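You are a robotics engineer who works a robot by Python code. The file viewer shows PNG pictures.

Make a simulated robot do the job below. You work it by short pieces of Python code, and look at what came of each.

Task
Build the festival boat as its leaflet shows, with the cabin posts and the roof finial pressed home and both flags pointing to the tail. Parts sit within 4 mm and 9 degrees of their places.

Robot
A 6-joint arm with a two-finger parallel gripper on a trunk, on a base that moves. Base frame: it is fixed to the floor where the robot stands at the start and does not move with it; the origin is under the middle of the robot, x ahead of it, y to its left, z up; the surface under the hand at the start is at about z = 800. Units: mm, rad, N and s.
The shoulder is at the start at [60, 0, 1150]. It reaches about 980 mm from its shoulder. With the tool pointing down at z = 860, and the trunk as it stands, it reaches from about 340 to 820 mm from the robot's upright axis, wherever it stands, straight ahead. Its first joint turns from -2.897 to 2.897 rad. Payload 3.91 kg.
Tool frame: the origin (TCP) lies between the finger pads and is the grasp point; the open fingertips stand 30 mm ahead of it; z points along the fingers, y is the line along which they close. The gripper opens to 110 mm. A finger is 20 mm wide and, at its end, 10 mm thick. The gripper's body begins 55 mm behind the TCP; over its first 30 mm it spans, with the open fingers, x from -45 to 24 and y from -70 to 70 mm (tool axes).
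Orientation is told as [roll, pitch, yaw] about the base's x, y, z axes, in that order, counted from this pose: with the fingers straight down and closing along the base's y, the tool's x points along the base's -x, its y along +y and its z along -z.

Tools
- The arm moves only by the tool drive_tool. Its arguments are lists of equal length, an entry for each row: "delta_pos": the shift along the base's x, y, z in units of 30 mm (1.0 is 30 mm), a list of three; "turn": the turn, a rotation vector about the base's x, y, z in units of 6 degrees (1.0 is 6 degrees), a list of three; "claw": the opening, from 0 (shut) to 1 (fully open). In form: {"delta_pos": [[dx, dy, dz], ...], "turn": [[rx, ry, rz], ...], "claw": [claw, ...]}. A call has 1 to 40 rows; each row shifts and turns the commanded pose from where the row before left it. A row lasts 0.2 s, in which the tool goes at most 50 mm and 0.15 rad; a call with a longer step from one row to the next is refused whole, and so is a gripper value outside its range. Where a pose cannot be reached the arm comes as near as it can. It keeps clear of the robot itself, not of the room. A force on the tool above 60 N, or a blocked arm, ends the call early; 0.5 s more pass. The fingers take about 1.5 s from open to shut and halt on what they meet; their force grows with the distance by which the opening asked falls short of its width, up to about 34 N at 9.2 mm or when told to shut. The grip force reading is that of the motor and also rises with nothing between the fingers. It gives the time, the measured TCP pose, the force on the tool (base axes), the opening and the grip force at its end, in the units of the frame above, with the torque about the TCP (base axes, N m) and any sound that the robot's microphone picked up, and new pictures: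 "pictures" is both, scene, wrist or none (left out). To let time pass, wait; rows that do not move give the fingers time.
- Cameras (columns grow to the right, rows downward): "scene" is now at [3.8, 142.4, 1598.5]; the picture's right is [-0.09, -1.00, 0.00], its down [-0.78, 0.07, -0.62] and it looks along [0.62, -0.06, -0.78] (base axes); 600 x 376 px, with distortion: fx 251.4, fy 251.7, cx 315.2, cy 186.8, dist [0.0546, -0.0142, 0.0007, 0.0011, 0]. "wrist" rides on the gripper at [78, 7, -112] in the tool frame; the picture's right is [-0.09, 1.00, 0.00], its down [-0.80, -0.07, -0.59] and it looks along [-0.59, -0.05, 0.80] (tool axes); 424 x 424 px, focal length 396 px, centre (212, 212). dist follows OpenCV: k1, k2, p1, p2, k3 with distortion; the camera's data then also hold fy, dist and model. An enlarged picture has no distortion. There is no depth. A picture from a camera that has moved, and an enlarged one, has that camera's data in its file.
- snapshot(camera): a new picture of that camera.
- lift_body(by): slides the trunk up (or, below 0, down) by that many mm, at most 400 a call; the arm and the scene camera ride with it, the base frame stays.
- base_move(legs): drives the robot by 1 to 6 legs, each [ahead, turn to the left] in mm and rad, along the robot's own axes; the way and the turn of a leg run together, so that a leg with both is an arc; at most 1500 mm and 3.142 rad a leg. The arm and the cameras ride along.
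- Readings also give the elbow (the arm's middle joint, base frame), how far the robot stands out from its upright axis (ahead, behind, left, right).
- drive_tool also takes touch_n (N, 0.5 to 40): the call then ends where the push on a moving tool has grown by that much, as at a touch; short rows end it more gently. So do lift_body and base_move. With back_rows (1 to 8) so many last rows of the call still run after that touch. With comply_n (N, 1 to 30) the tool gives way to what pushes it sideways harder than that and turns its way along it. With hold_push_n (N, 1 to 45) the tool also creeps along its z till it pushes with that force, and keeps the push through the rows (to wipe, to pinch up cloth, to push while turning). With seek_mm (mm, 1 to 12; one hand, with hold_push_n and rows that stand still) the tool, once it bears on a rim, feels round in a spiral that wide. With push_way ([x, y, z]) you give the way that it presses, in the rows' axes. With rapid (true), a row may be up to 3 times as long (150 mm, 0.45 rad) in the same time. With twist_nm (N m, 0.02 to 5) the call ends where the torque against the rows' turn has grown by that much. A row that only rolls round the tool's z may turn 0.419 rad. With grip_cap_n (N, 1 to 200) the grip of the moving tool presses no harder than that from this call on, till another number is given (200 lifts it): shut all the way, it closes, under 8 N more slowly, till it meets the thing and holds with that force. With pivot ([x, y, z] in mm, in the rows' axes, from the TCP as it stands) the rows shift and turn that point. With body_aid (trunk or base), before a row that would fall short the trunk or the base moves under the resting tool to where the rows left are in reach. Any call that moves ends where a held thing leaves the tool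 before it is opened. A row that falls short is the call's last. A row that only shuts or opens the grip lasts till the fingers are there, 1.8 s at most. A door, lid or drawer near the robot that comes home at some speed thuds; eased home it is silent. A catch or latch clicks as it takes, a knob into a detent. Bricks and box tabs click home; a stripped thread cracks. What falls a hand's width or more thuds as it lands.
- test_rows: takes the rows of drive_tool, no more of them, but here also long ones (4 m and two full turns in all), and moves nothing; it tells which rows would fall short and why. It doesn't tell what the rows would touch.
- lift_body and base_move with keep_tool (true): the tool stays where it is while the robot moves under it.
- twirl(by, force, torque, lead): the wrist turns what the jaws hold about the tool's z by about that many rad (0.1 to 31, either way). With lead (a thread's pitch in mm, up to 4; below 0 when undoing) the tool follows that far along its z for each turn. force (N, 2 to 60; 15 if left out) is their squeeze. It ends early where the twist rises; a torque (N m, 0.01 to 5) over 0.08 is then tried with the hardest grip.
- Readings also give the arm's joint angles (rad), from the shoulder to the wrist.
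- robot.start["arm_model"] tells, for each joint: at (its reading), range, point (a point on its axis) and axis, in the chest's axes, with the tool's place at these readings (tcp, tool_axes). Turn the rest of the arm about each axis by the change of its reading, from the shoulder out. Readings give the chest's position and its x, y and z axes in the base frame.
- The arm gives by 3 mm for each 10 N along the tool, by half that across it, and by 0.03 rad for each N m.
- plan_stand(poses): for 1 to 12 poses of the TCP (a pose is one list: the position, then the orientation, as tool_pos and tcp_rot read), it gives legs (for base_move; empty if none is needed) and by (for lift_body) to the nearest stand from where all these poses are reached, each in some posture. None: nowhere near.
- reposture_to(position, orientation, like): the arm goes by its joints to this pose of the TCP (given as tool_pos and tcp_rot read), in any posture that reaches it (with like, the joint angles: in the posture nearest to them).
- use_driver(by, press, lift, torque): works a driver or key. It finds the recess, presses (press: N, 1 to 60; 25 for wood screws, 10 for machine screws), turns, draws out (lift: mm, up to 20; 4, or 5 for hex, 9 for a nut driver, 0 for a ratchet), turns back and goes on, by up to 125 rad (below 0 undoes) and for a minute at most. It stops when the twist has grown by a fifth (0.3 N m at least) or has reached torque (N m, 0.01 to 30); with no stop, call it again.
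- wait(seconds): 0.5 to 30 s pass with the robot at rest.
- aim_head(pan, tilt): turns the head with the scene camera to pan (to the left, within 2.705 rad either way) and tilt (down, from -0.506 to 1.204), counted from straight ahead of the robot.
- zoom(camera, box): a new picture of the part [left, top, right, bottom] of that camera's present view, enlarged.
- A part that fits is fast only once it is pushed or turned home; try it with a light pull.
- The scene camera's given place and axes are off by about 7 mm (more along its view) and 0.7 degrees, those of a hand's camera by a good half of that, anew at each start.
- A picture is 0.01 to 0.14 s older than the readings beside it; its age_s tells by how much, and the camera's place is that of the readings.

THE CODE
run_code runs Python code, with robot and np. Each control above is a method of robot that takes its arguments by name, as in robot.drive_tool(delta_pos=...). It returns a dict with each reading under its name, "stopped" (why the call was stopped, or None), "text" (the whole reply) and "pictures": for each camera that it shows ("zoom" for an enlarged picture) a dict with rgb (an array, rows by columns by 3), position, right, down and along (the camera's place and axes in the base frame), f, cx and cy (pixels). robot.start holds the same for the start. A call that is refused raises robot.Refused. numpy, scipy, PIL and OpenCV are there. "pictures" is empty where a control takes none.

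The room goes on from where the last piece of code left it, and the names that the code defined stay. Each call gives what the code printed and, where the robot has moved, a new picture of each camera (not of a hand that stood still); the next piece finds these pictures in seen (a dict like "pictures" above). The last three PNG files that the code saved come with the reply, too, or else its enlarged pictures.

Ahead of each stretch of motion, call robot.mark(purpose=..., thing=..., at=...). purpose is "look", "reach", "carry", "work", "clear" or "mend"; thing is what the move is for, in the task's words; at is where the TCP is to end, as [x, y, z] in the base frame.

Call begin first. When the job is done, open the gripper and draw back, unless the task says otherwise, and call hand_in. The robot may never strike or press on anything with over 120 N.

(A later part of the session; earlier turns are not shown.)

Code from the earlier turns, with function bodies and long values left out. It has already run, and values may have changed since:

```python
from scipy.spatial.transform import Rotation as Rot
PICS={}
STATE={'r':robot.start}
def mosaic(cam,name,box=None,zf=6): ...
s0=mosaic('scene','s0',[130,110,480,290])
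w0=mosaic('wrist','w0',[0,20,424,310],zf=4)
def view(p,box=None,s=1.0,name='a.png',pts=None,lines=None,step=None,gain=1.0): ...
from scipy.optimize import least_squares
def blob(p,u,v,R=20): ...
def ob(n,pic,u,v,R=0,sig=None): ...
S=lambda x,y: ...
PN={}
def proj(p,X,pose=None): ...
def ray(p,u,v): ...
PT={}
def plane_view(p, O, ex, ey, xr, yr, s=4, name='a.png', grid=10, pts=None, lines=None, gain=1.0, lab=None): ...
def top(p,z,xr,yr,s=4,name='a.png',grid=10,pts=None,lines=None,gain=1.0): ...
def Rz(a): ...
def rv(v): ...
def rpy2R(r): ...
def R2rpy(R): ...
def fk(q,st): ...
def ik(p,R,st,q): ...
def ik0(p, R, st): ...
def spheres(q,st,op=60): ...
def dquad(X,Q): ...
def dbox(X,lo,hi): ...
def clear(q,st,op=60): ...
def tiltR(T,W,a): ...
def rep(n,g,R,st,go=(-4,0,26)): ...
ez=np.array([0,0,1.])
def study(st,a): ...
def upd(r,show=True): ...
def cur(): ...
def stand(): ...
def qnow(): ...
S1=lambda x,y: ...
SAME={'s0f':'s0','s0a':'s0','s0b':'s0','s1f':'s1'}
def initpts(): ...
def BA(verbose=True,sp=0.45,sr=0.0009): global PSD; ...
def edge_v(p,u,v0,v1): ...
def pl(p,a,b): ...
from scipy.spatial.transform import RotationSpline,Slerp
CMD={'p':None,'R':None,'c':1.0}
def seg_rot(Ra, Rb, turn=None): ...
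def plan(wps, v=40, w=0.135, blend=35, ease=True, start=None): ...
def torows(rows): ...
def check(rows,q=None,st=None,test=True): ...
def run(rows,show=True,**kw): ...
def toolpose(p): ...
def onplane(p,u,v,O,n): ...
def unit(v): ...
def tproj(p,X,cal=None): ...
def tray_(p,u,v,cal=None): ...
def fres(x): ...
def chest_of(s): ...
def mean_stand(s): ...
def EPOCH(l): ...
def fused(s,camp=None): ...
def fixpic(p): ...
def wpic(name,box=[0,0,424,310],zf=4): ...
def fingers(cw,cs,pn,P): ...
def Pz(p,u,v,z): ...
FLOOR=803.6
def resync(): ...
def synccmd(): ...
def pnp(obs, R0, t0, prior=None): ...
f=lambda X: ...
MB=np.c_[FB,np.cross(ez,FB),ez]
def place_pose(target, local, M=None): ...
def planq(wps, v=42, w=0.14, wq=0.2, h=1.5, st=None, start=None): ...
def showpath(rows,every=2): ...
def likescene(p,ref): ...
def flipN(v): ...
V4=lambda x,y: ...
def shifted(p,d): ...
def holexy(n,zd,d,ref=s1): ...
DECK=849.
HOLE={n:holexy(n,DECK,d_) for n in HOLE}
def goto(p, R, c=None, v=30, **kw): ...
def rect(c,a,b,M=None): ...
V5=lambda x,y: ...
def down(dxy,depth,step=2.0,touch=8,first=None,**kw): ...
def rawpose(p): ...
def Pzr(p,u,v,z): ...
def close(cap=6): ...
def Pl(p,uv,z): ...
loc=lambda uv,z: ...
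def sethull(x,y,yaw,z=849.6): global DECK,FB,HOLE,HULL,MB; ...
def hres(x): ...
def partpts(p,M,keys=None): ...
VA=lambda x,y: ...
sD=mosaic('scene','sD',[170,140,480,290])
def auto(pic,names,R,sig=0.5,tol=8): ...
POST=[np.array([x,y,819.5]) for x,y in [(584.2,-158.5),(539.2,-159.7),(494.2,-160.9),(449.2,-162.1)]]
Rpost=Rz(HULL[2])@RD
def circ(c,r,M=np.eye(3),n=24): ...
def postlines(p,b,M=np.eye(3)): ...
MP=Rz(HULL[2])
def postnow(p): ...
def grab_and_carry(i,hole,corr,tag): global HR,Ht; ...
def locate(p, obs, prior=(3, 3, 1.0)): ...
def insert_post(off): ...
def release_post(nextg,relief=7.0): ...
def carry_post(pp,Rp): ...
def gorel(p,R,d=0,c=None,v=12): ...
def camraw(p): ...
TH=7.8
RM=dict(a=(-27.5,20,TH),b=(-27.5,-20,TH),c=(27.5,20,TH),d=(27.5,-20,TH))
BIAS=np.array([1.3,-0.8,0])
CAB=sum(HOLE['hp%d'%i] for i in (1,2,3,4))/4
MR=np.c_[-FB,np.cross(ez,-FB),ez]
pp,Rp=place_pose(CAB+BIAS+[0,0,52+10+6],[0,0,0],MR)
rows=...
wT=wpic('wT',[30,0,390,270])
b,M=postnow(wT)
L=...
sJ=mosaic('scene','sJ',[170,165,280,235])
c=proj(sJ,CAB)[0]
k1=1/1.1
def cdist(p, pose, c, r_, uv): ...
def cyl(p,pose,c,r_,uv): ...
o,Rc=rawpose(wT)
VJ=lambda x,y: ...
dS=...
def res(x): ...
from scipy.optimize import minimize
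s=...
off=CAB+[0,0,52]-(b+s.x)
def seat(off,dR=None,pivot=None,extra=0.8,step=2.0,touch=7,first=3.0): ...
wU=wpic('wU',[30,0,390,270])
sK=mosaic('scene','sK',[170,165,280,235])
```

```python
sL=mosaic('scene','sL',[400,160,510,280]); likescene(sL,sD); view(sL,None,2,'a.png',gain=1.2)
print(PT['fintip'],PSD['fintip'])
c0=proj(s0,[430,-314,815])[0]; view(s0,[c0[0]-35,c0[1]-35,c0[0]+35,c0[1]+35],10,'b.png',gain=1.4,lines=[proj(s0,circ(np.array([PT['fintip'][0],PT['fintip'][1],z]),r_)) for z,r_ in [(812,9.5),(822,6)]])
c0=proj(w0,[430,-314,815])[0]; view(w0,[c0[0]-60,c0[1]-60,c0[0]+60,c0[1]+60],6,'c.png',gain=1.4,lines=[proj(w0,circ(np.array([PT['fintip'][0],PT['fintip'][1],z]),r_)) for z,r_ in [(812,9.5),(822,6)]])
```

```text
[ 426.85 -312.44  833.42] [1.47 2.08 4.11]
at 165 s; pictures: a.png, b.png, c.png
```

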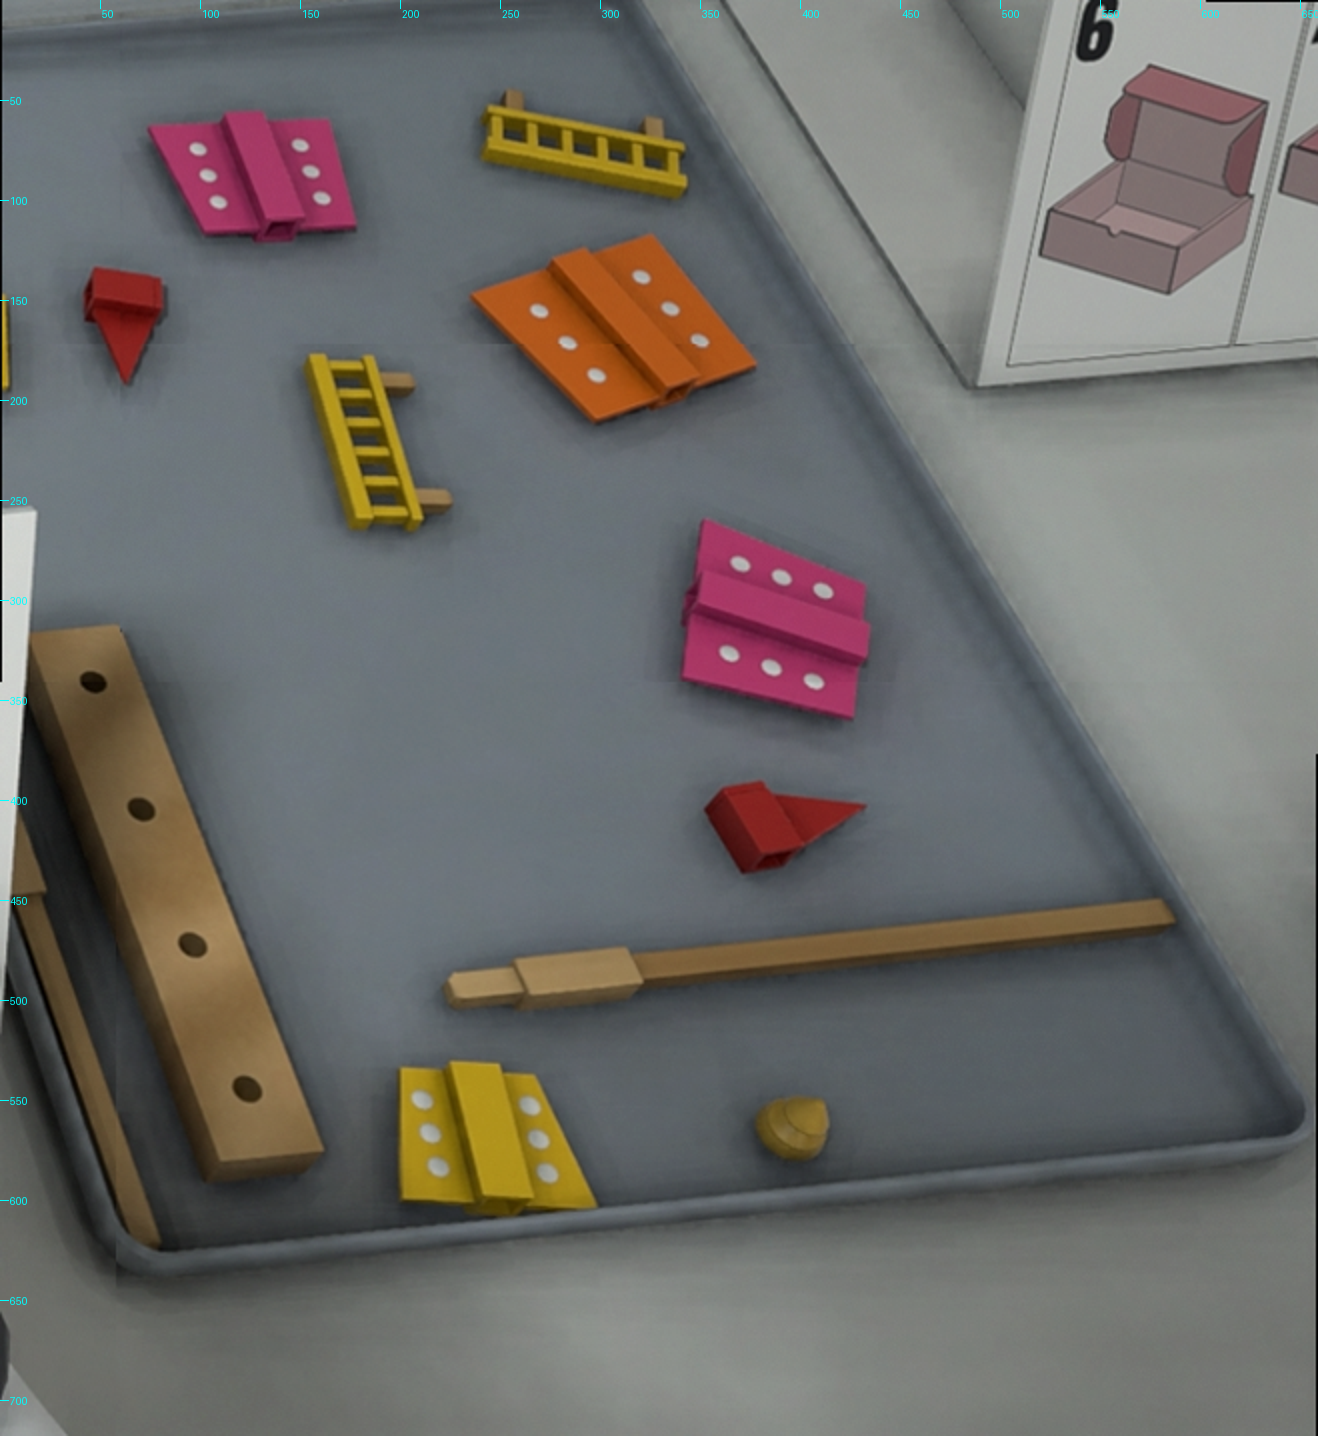

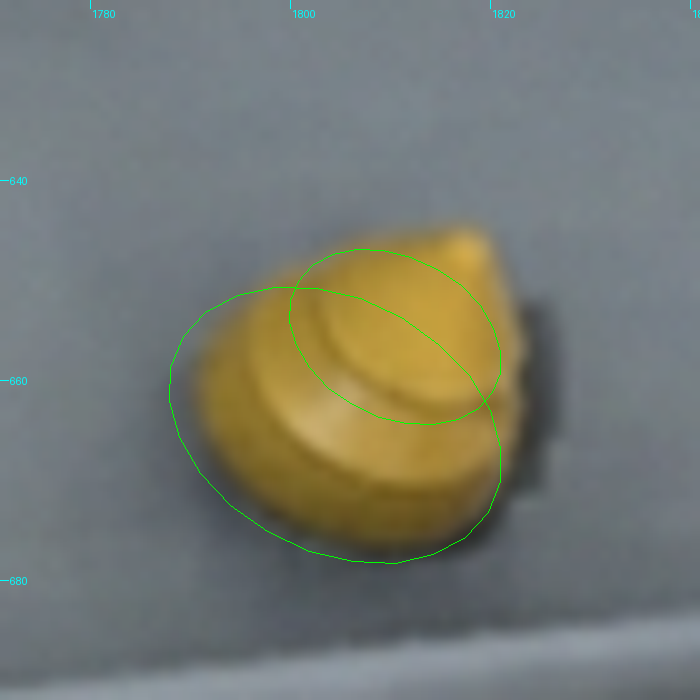

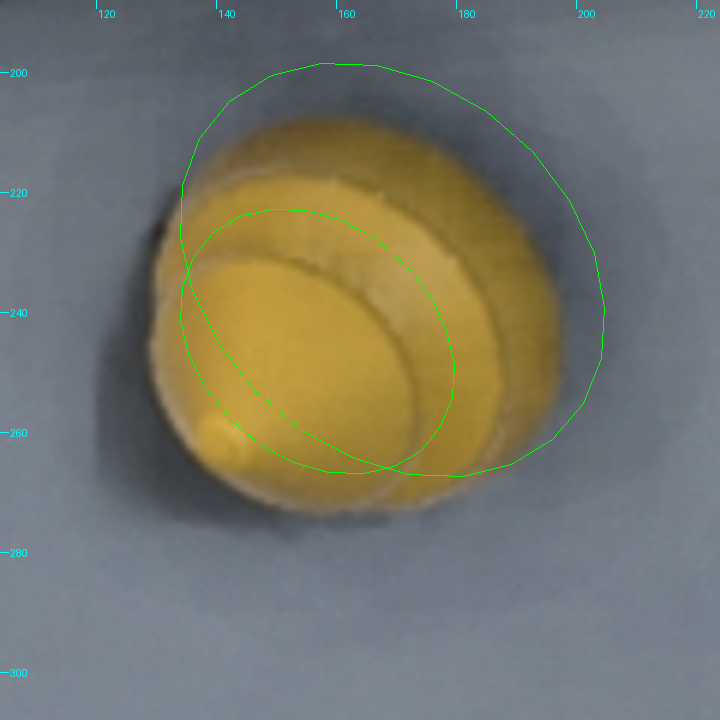

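```python
resync(); p0=CMD['p'].copy();R=CMD['R']; rel=[(p0,R,0.6),(p0,R,0.66),(p0,R,0.66)]
FIN=np.array([428.7,-314,FLOOR]); pg=FIN+[0,0,32.5]
Rm=lambda a,b,s:Slerp([0,1],Rot.from_matrix([a,b]))(s).as_matrix()
rows=planq([('l',p0+[0,-5,60],None,None),('l',[660,320,990],Rm(R,Rpost,0.4),0.55),('l',[630,-100,970],Rm(R,Rpost,0.9),0.35),('l',pg+[15,10,90],Rpost,0.3),('l',pg+[0,0,20],None,None)],start=(p0,R,0.66,qnow()),h=1.6,v=45)
check(rel+rows)
robot.mark(purpose='clear',thing='roof',at=(p0+[0,0,60]).tolist()); r=run(rel,show=False)
robot.mark(purpose='reach',thing='roof finial',at=pg.tolist()); r=run(rows)
wV=wpic('wV')
def finlines(p,b,M=np.eye(3)): return [proj(p,circ(b+M[:,2]*z,r_,M)) for z,r_ in [(7.5,9),(12.5,8),(18.5,6),(27.5,1)]]
view(wV,None,1,'a.png',gain=1.3,lines=finlines(wV,FIN))
sM=mosaic('scene','sM',[170,165,300,235]); likescene(sM,sD); view(sM,None,2,'b.png',pts=proj(sM,CAB+[0,0,89]))
```

```text
rows 28 end q [ 1.    0.88  2.01  0.    0.26 -0.99] lim 0.48 dq 0.11 err 0.0 minbend 0.26 {'leaf': 38, 'shelf': 65}
  test: every row is in reach
t=171.6 stop: None | p [ 428.  -313.5  853.4] rpy [0.0, 0.001, 0.01] F [0.2, 0.0, 0.6] M [0.05, 0.02, -0.01] open 33.6 gf 0.0
    joints allow a turn about the tool's z of: [4.014, -1.92]
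   err p [-0.7  0.5 -2.7] rot mrad [-0.01  1.    1.59] q [ 1.    0.89  2.   -0.01  0.25 -0.99]
at 172 s; pictures: scene, wrist, a.png, b.png
```

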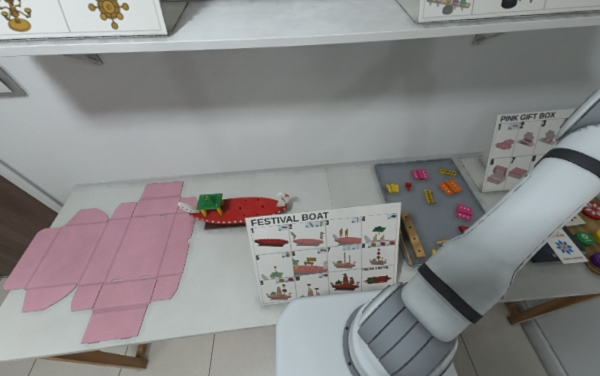

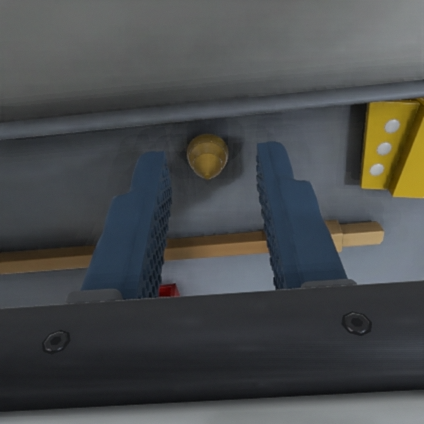

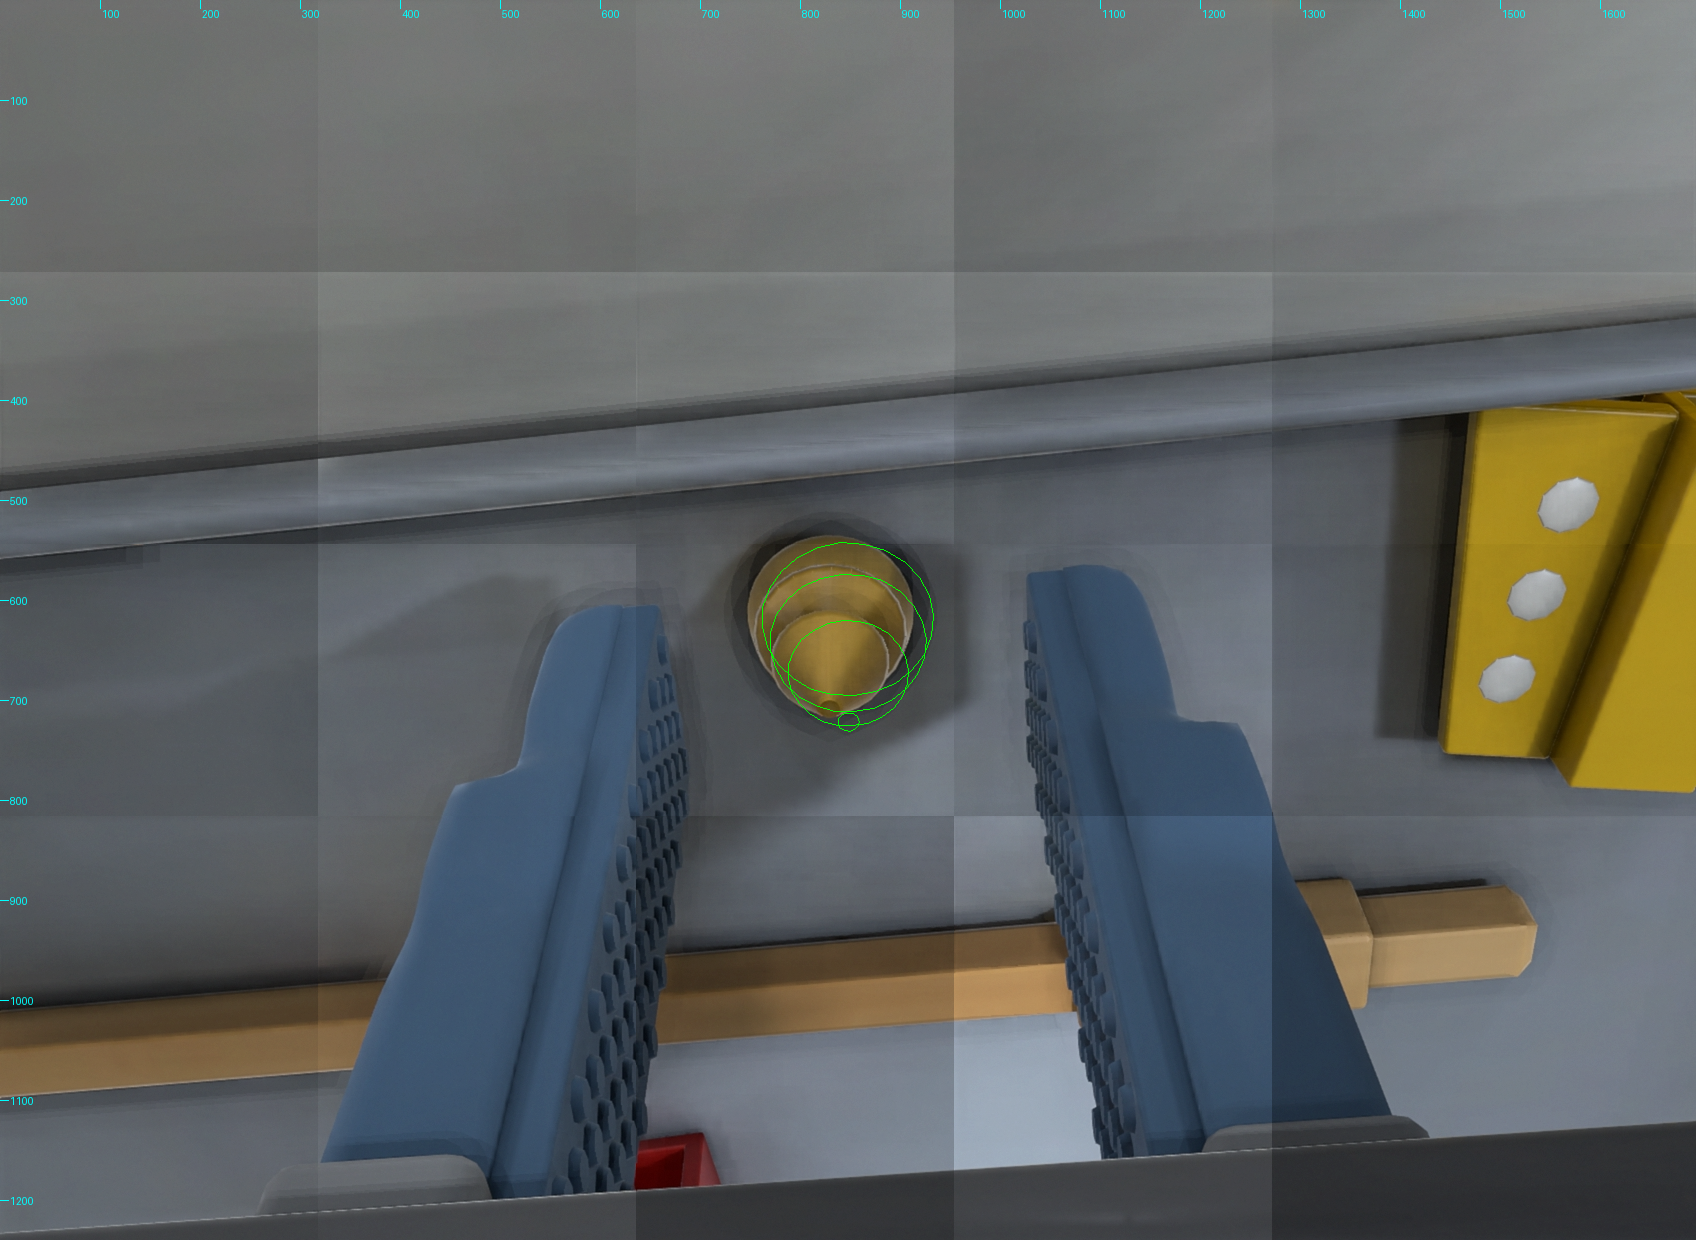

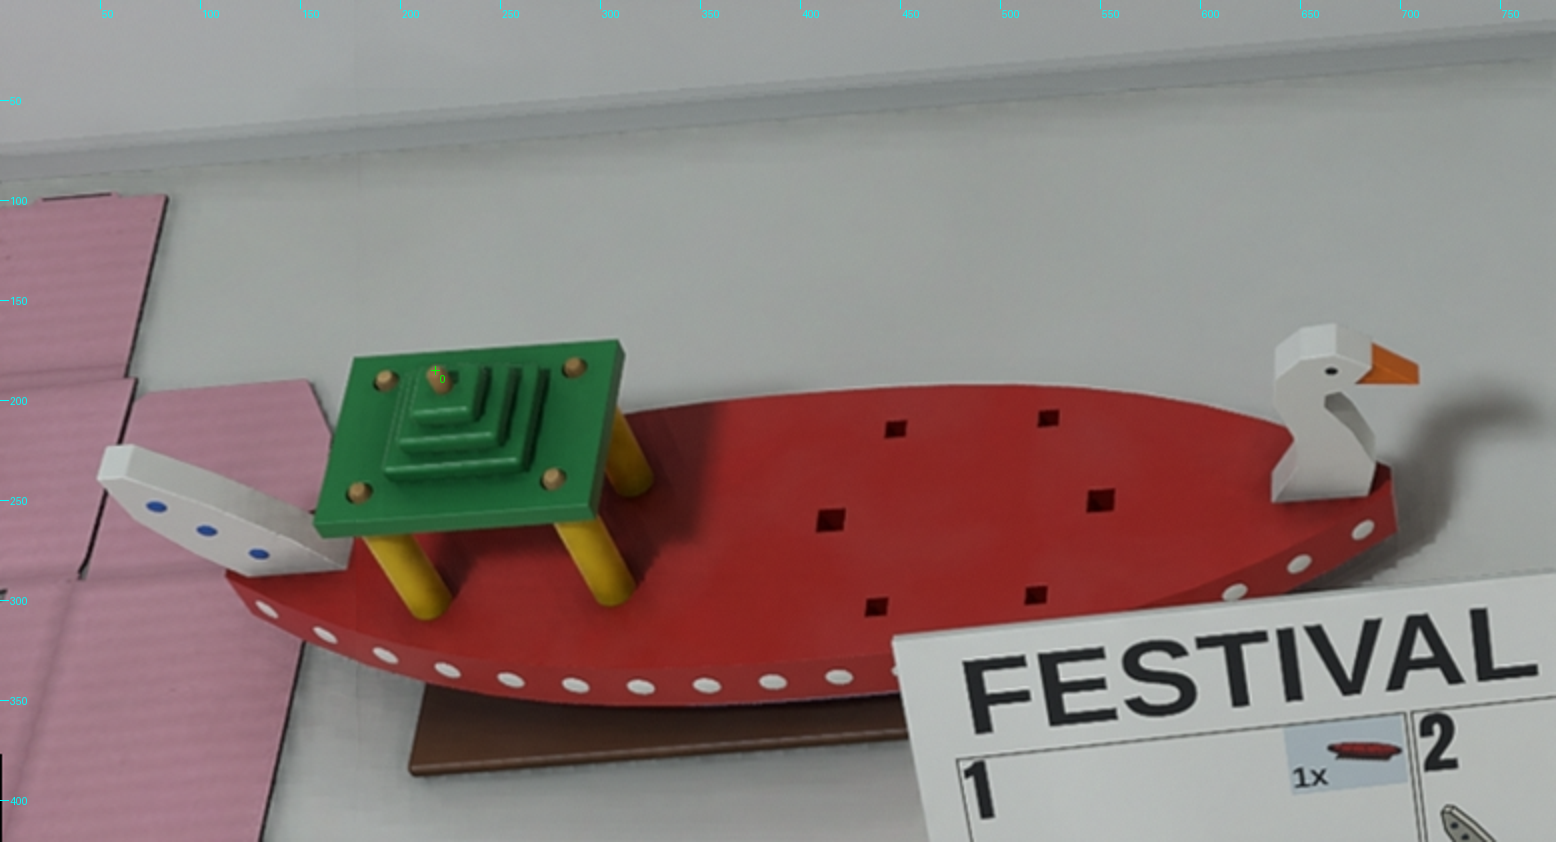

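```python
for n,w_ in dict(yn6=(1568,504),yn5=(1537,595),yn4=(1507,679)).items(): ob(n,'wV',*w_,R=42,sig=0.8)
for n,w_ in dict(yn3=(340,386),yn2=(352,477),yn1=(363,562),yn6=(46,369),yn5=(68,462),yn4=(89,547)).items(): ob(n,'wQ',*w_,R=38,sig=0.8)
ob('fintip','wV',829,708,sig=1.5); ob('fintip','w0',140.7,261.7,sig=0.7); ob('fintip','s0',1818,646.5,sig=0.7)
for n,w_ in dict(rh1=(1027,326),rh2=(600,362),rh3=(1031,773.5)).items(): ob(n,'wR',*w_,sig=1.5)
SAME.pop('sL'); PICS['sL']['position']=sD['position']
auto('sL',['yn1','yn2','yn3','yn4','yn5','yn6','mn1','mn2','mn3','mn4','mn5','mn6','mf1','mf2','mf3','mf4','mf5','mf6','o0','o1','o2','o3'],8)
BA(1,sp=0.9,sr=0.0015); print(PT['fintip'],PSD['fintip'],PN['wV'])
for n in ['yn%d'%i for i in range(1,7)]+['mn%d'%i for i in range(1,7)]+['mf%d'%i for i in range(1,7)]+['yf%d'%i for i in range(1,7)]+['o0','o1','o2','o3']: print(n,PT[n],PSD[n])
```

```text
wrist [-0.87 -3.19  5.23  5.71  3.05  3.99] +- [0.25 0.23 0.44 1.16 1.23 1.25]
scene [ 2.51  1.36 -1.74 -2.08 -6.32  3.33] +- [1.28 1.19 1.1  1.25 1.38 1.33]
wR 3 rms 0.13 [-0.19  0.58 -0.03  0.17  0.04  0.25] []
wV 4 rms 0.16 [ 0.35 -0.04 -0.04  0.06 -0.24 -0.31] []
[ 429.17 -315.9   828.04] [0.6  0.59 1.08] [ 0.35 -0.04 -0.04  0.   -0.   -0.  ]
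yn1 [ 445.53 -214.24  811.63] [0.53 0.47 1.04]
yn2 [ 435.62 -212.88  811.53] [0.52 0.48 1.08]
yn3 [ 425.69 -211.52  811.5 ] [0.5  0.48 1.09]
yn4 [ 441.33 -244.15  811.64] [0.46 0.44 0.8 ]
yn5 [ 431.39 -242.75  811.65] [0.45 0.44 0.8 ]
yn6 [ 421.47 -241.36  811.68] [0.44 0.44 0.8 ]
mn1 [ 583.61 -365.11  810.67] [0.79 0.86 1.37]
mn2 [ 577.44 -375.88  810.93] [0.78 0.88 1.37]
mn3 [ 571.48 -386.94  810.86] [0.77 0.9  1.36]
mn4 [ 615.61 -382.35  811.84] [1.15 1.28 2.04]
mn5 [ 609.87 -393.68  811.27] [1.15 1.34 2.07]
mn6 [ 603.56 -404.34  811.69] [0.93 1.05 1.54]
mf1 [ 779.51 -265.09  811.19] [1.03 0.62 1.19]
mf2 [ 791.72 -265.32  811.55] [1.42 0.8  1.69]
mf3 [ 804.17 -265.73  811.56] [1.48 0.81 1.71]
mf4 [ 778.04 -302.06  811.52] [1.1  0.7  1.26]
mf5 [ 790.19 -302.27  811.93] [1.6  0.98 1.89]
mf6 [ 803.3  -302.93  811.19] [1.69 1.01 1.96]
yf1 [ 736.98 -136.06  811.78] [0.55 0.41 0.71]
yf2 [ 726.97 -135.49  811.79] [0.54 0.4  0.71]
yf3 [ 716.98 -134.95  811.77] [0.53 0.4  0.71]
yf4 [ 735.25 -166.23  811.89] [0.56 0.41 0.72]
yf5 [ 725.21 -165.71  811.88] [0.55 0.41 0.71]
yf6 [ 715.22 -165.18  811.91] [0.54 0.4  0.71]
o0 [ 722.85 -359.08  810.88] [1.12 0.9  1.39]
o1 [ 707.92 -362.79  811.51] [1.06 0.87 1.33]
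o2 [ 693.42 -366.87  811.65] [1.02 0.88 1.32]
o3 [ 705.44 -408.05  811.26] [2.01 1.87 2.59]
at 172 s; pictures: none, as the robot has not moved
```

```python
FIN=np.array([*PT['fintip'][:2],FLOOR]); pg=FIN+[0,0,31.8]
r=run(gorel(pg,Rpost,PN['wV'][:3]),touch_n=4); print(fused(r)[0]-pg)
wW=wpic('wW',[160,110,266,216],zf=6)
r=close(cap=5)
wX=wpic('wX',[160,110,266,216],zf=6)
def finlines(p,b,M=np.eye(3)): return [proj(p,circ(b+M[:,2]*z,r_,M),rawpose(p)) for z,r_ in [(6.2,8.7),(10.8,7.8),(16,5.9),(24.5,1)]]
view(wW,None,1.3,'a.png',gain=1.3,lines=finlines(wW,FIN));view(wX,None,1.3,'b.png',gain=1.3,lines=finlines(wX,FIN))
```

```text
t=172.9 stop: None | p [ 429.7 -315.8  837.5] rpy [-0.001, 0.001, 0.01] F [0.3, -0.7, 0.0] M [0.0, 0.03, -0.03] open 33.6 gf 0.1
    joints allow a turn about the tool's z of: [4.014, -1.92]
   err p [ 0.32  0.44 -0.32] rot mrad [-1.33  2.07  4.69] q [ 1.    0.93  1.98 -0.01  0.23 -0.99]
[0.15 0.41 1.86]
t=175.3 stop: None | p [ 429.9 -315.   836.2] rpy [-0.002, 0.001, 0.013] F [-0.4, -0.3, 0.3] M [0.0, 0.01, 0.01] open 16.4 gf 31.2
    mean force: [0.13, -0.1, 0.17] / joints allow a turn about the tool's z of: [4.014, -1.92]
   err p [ 0.52  1.24 -1.62] rot mrad [-2.34  2.05  7.69] q [ 1.    0.93  1.98 -0.01  0.23 -0.99]
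at 175 s; pictures: scene, wrist, a.png, b.png
```

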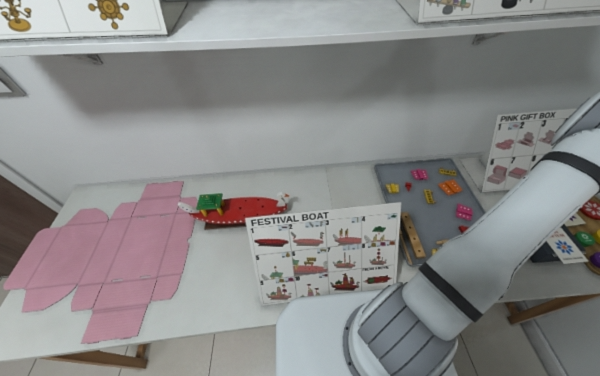

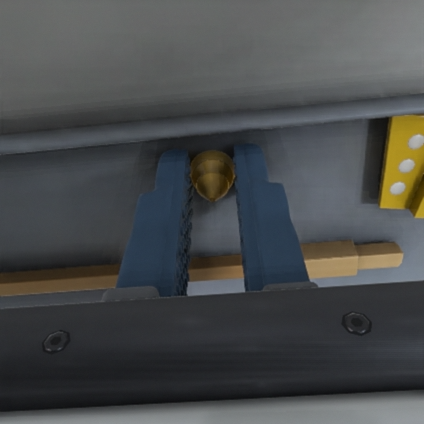

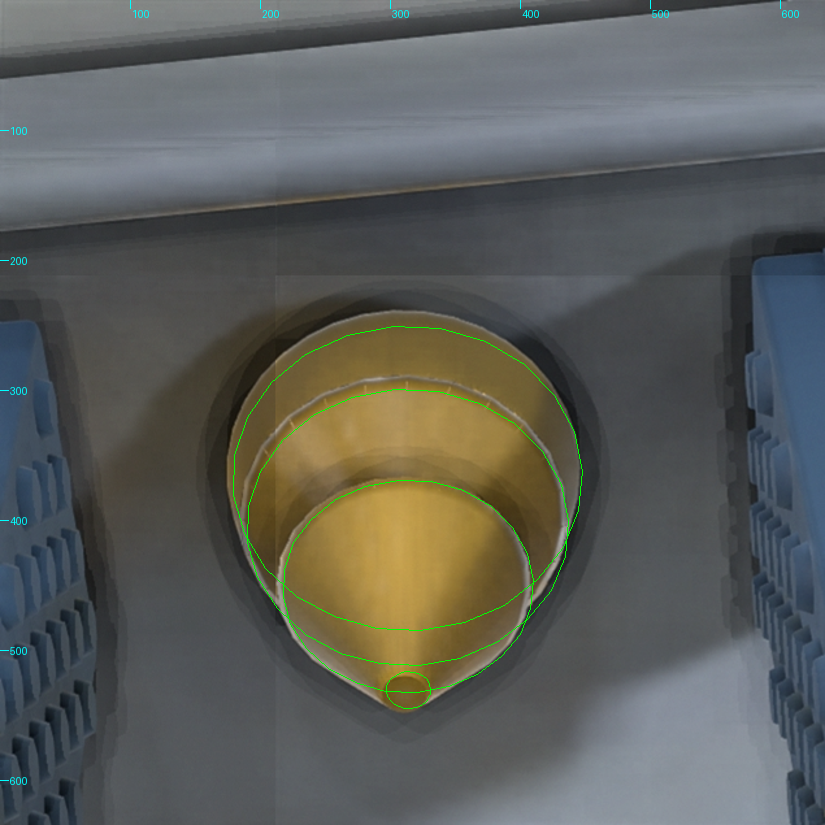

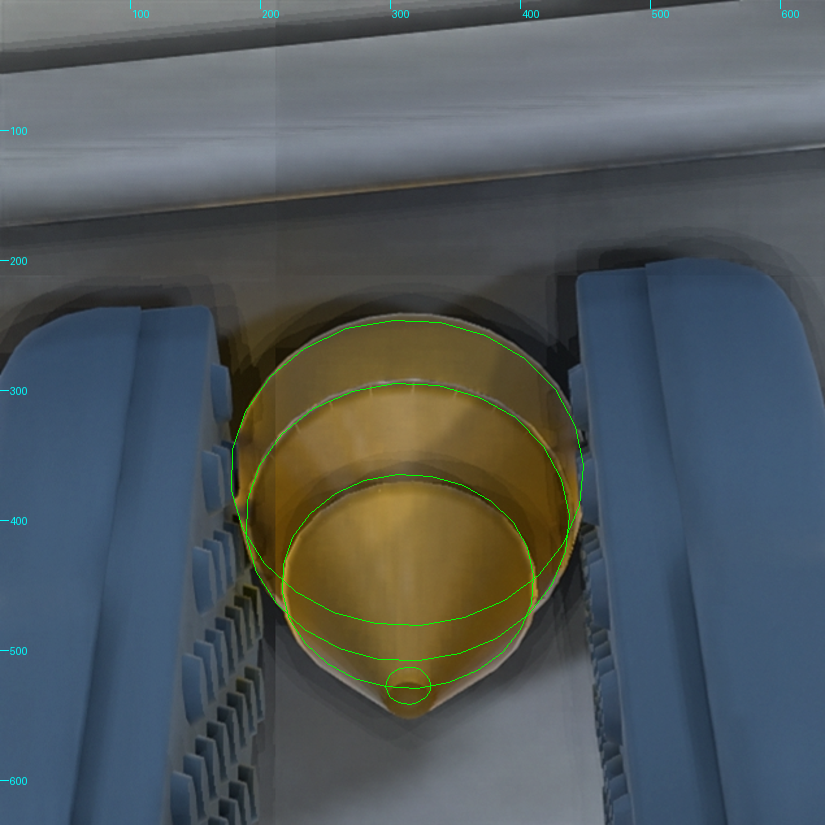

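```python
resync(); pt,Rt=wX['tool']; HR=Rt.T@MP; Ht=Rt.T@(FIN+[0.5,0,0]-pt); Ht[1]=0; print(Ht)
RP=CAB+[0,0,52+37]
pp,Rp=place_pose(RP+BIAS+[0,0,7],[0,0,0],MP); p0=CMD['p']
rows=planq([('l',p0+[0,0,60],None,None),('l',[640,-120,965],None,None),('l',[655,300,1000],Rp,None),('l',pp+[0,-25,30],None,None),('l',pp,None,None)],h=1.6,v=42); check(rows)
robot.mark(purpose='carry',thing='roof finial',at=(pp-[0,0,15]).tolist())
r=run(rows)
wY=wpic('wY',[110,60,320,250],zf=5); b,M=postnow(wY)
view(wY,None,1.2,'a.png',gain=1.3,lines=finlines(wY,b,M)+[proj(wY,rect(CAB+[0,0,59.8],38.7,29.8))]+[proj(wY,circ(HOLE['hp%d'%i]+[0,0,62],2)) for i in (1,2,3,4)])
sN=mosaic('scene','sN',[170,150,280,235]); likescene(sN,sD); c=proj(sN,RP)[0]; view(sN,[c[0]-70,c[1]-70,c[0]+110,c[1]+90],6,'b.png',step=20,gain=1.3)
```

```text
[ 0.13  0.   33.01]
rows 27 end q [-0.76  0.99  1.21  0.    0.94  0.77] lim 0.51 dq 0.12 err 0.0 minbend 0.25 {'leaf': 46, 'shelf': 61}
  test: every row is in reach
t=181.1 stop: None | p [653.6 546.5 978.5] rpy [-0.002, 0.001, 0.013] F [0.1, 0.1, -0.1] M [0.01, 0.02, -0.04] open 16.4 gf 31.4
    joints allow a turn about the tool's z of: [2.094, -3.665]
   err p [ 1.41  0.83 -0.11] rot mrad [-0.87 -1.04 -0.91] q [-0.76  0.99  1.22  0.    0.94  0.77]
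at 181 s; pictures: scene, wrist, a.png, b.png
```

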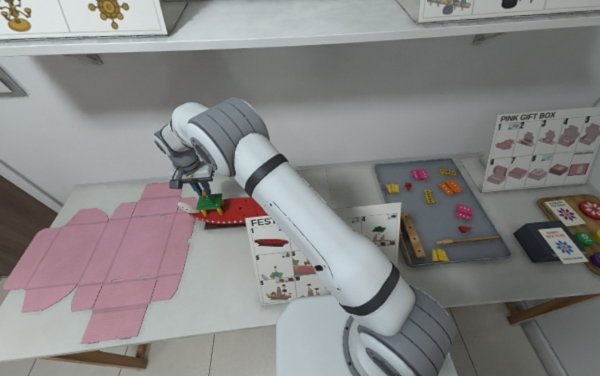

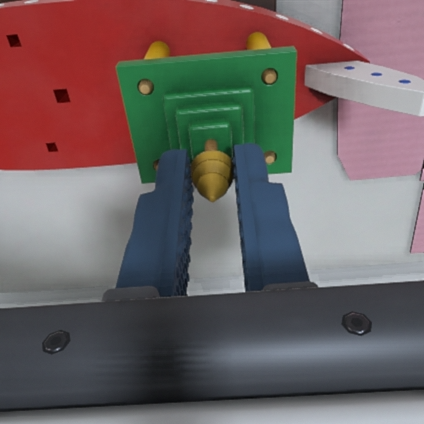

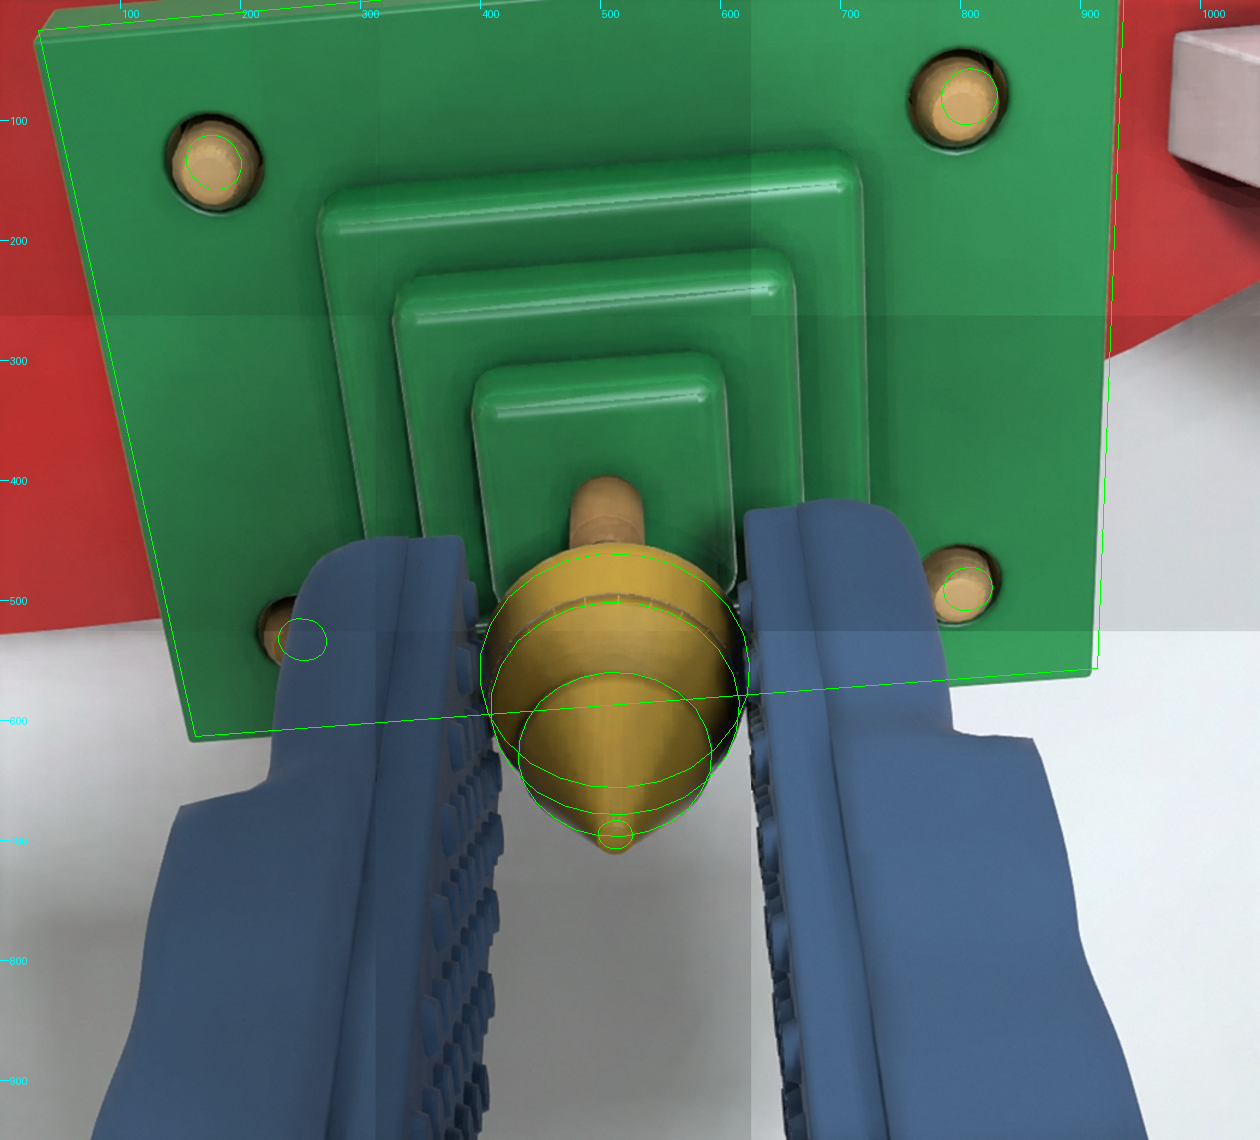

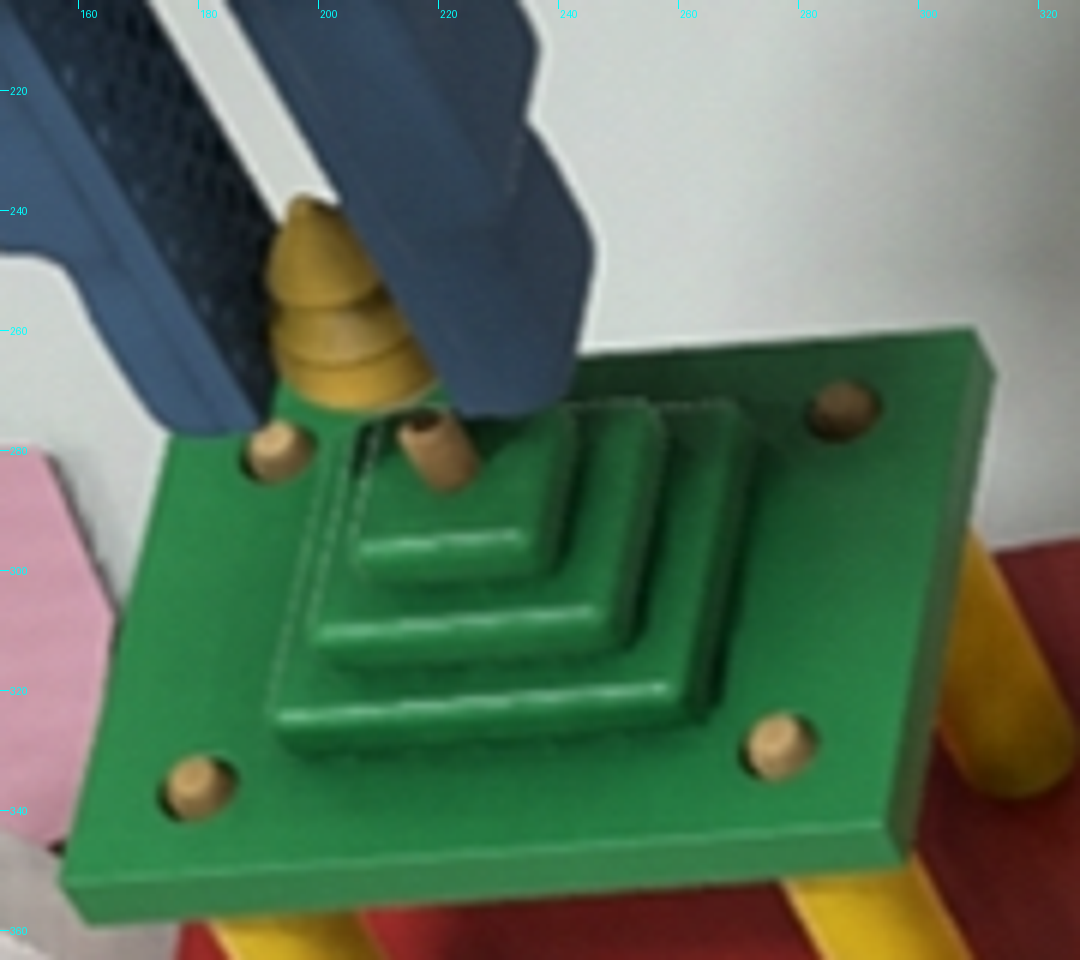

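```python
print(CAB,RP,b,M)
view(PICS['wY'],None,1.2,'a.png')
```

```text
[650.69 546.43 849.6 ] [650.69 546.43 938.6 ] [652.7  546.36 945.69] [[ 1.   -0.01 -0.  ]
 [ 0.01  1.    0.  ]
 [ 0.   -0.    1.  ]]
at 181 s; pictures: a.png
```

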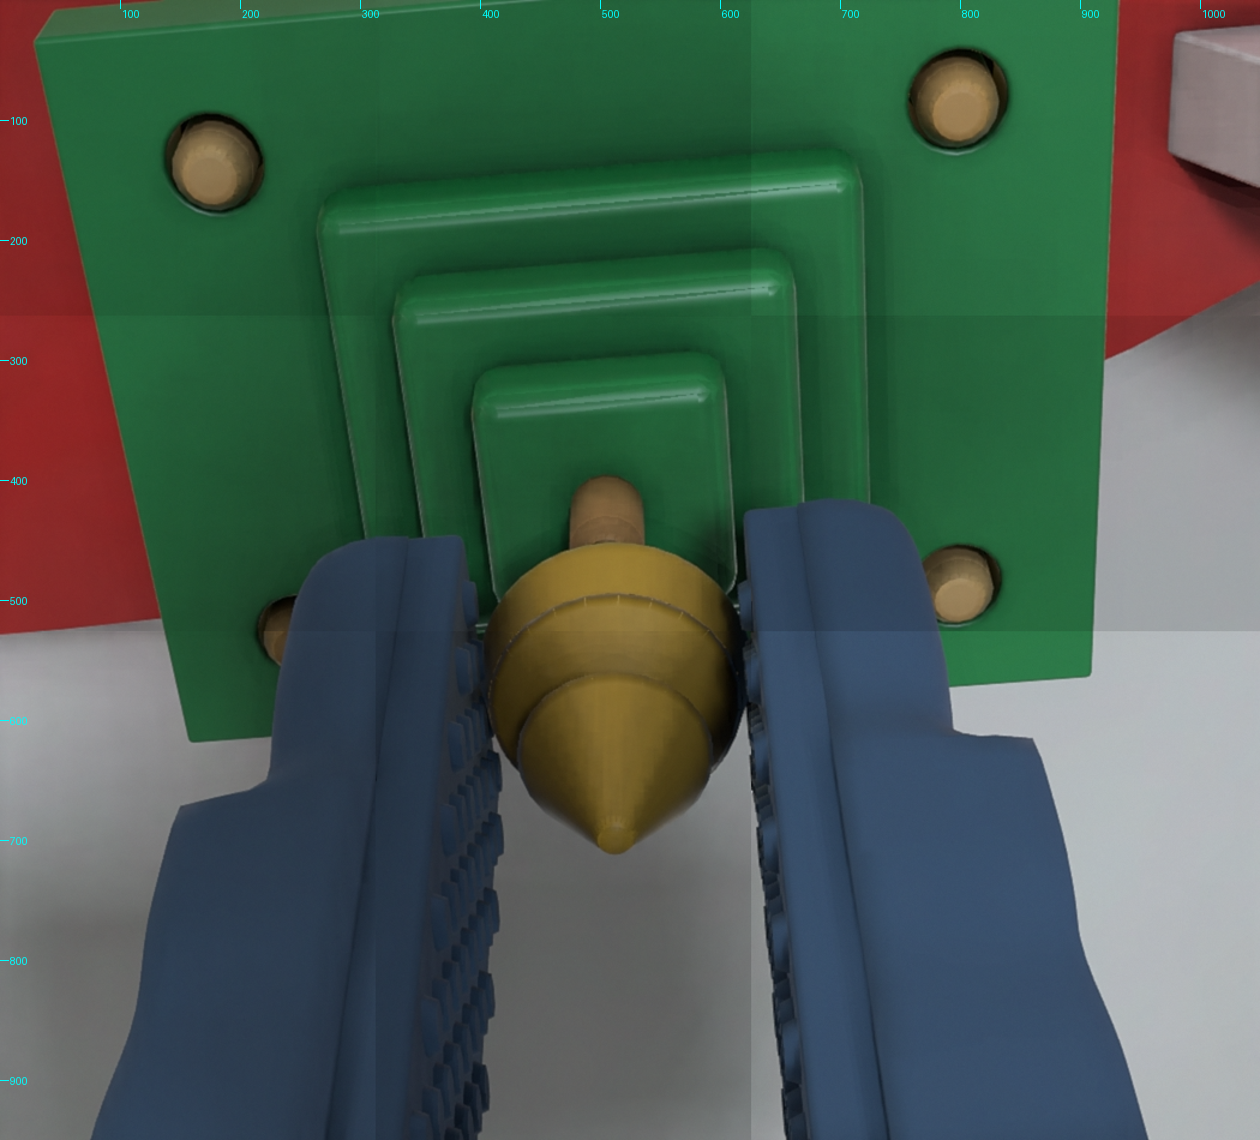

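```python
print(HOLE); print(MB,BIAS,Ht,HR)
p=PICS['wY']
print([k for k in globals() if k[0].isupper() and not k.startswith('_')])
for uv,z in [((35,43),DECK+69),((190,742),DECK+69),((1091,676),DECK+69),((211,173),DECK+70),((966,104),DECK+70),((965,597),DECK+70),((605,476),DECK+81)]:
    print(uv,Pzr(p,uv[0]/1.2,uv[1]/1.2,z))
```

```text
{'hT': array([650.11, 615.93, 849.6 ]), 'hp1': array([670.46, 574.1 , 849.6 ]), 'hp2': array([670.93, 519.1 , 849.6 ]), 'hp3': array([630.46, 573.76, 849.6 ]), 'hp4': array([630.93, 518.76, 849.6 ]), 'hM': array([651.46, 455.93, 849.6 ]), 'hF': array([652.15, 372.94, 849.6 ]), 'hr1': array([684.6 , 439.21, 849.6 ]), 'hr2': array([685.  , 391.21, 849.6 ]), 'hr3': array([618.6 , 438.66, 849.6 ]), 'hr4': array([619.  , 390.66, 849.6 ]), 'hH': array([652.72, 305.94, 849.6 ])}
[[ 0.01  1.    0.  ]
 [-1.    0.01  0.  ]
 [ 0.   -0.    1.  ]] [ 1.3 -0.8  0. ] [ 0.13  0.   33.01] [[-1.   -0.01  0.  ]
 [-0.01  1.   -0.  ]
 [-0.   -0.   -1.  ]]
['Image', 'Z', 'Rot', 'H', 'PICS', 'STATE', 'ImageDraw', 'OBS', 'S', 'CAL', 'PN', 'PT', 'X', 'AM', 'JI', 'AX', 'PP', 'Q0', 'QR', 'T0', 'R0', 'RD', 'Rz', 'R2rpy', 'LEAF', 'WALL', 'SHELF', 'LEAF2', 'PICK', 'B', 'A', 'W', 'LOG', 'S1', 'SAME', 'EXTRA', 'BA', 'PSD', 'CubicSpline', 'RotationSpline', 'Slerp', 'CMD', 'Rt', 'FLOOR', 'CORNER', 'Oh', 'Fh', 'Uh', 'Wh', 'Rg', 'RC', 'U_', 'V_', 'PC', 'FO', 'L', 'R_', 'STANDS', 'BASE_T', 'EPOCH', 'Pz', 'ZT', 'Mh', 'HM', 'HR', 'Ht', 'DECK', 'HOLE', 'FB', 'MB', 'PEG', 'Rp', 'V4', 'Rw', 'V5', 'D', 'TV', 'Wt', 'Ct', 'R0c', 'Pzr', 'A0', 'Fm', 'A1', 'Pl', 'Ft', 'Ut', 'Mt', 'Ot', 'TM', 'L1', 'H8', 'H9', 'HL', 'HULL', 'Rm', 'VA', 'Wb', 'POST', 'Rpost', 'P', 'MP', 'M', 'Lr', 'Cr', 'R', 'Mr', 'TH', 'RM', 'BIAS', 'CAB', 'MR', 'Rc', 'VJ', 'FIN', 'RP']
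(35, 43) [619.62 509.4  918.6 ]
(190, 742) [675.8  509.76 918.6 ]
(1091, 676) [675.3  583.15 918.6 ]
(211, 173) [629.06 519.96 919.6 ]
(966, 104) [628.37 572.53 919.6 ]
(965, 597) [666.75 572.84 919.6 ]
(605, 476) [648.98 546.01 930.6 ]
at 181 s; pictures: none, as the robot has not moved
```

```python
print(RM,TH,POST,FIN)
o,Rc_=rawpose(p); print(o)
pp={'hp4':(211,173),'hp3':(966,104),'hp1':(965,597)}
def res(x):
    d=np.array([x[0],x[1],0]); e=[]
    for k,uv in pp.items(): e+=list(proj(p,HOLE[k]+[0,0,x[2]],(o+d,Rc_))[0]-np.array(uv)/1.2)
    for (i,j),uv in [((1,-1),(35,43)),((1,1),(190,742)),((-1,1),(1091,676))]:
        e+=list(proj(p,CAB+MB@[i*x[4],j*x[5],x[3]],(o+d,Rc_))[0]-np.array(uv)/1.2)
    return np.array(e)
s=least_squares(res,[0,0,62,60,39,30]); print(s.x,s.fun.round(1))
d=np.array([s.x[0],s.x[1],0])
L=[proj(p,circ(CAB+[0,0,z],2.5),(o+d,Rc_)) for z in (81,89)]+finlines(p,b,M)
view(p,[330,280,700,740],3,'a.png',lines=L)
```

```text
{'a': (-27.5, 20, 7.8), 'b': (-27.5, -20, 7.8), 'c': (27.5, 20, 7.8), 'd': (27.5, -20, 7.8)} 7.8 [array([ 584.2, -159. ,  819.5]), array([ 539.2, -160.2,  819.5]), array([ 494.2, -161.4,  819.5]), array([ 449.2, -162.6,  819.5])] [ 429.17 -315.9   803.6 ]
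[ 575.27  551.97 1084.33]
[-0.44  0.36 62.51 60.51 38.59 29.56] [-1.5 -1.5 -0.8  1.5 -0.6 -0.   0.2  0.1  1.4  0.5  1.6 -0.5]
at 181 s; pictures: a.png
```

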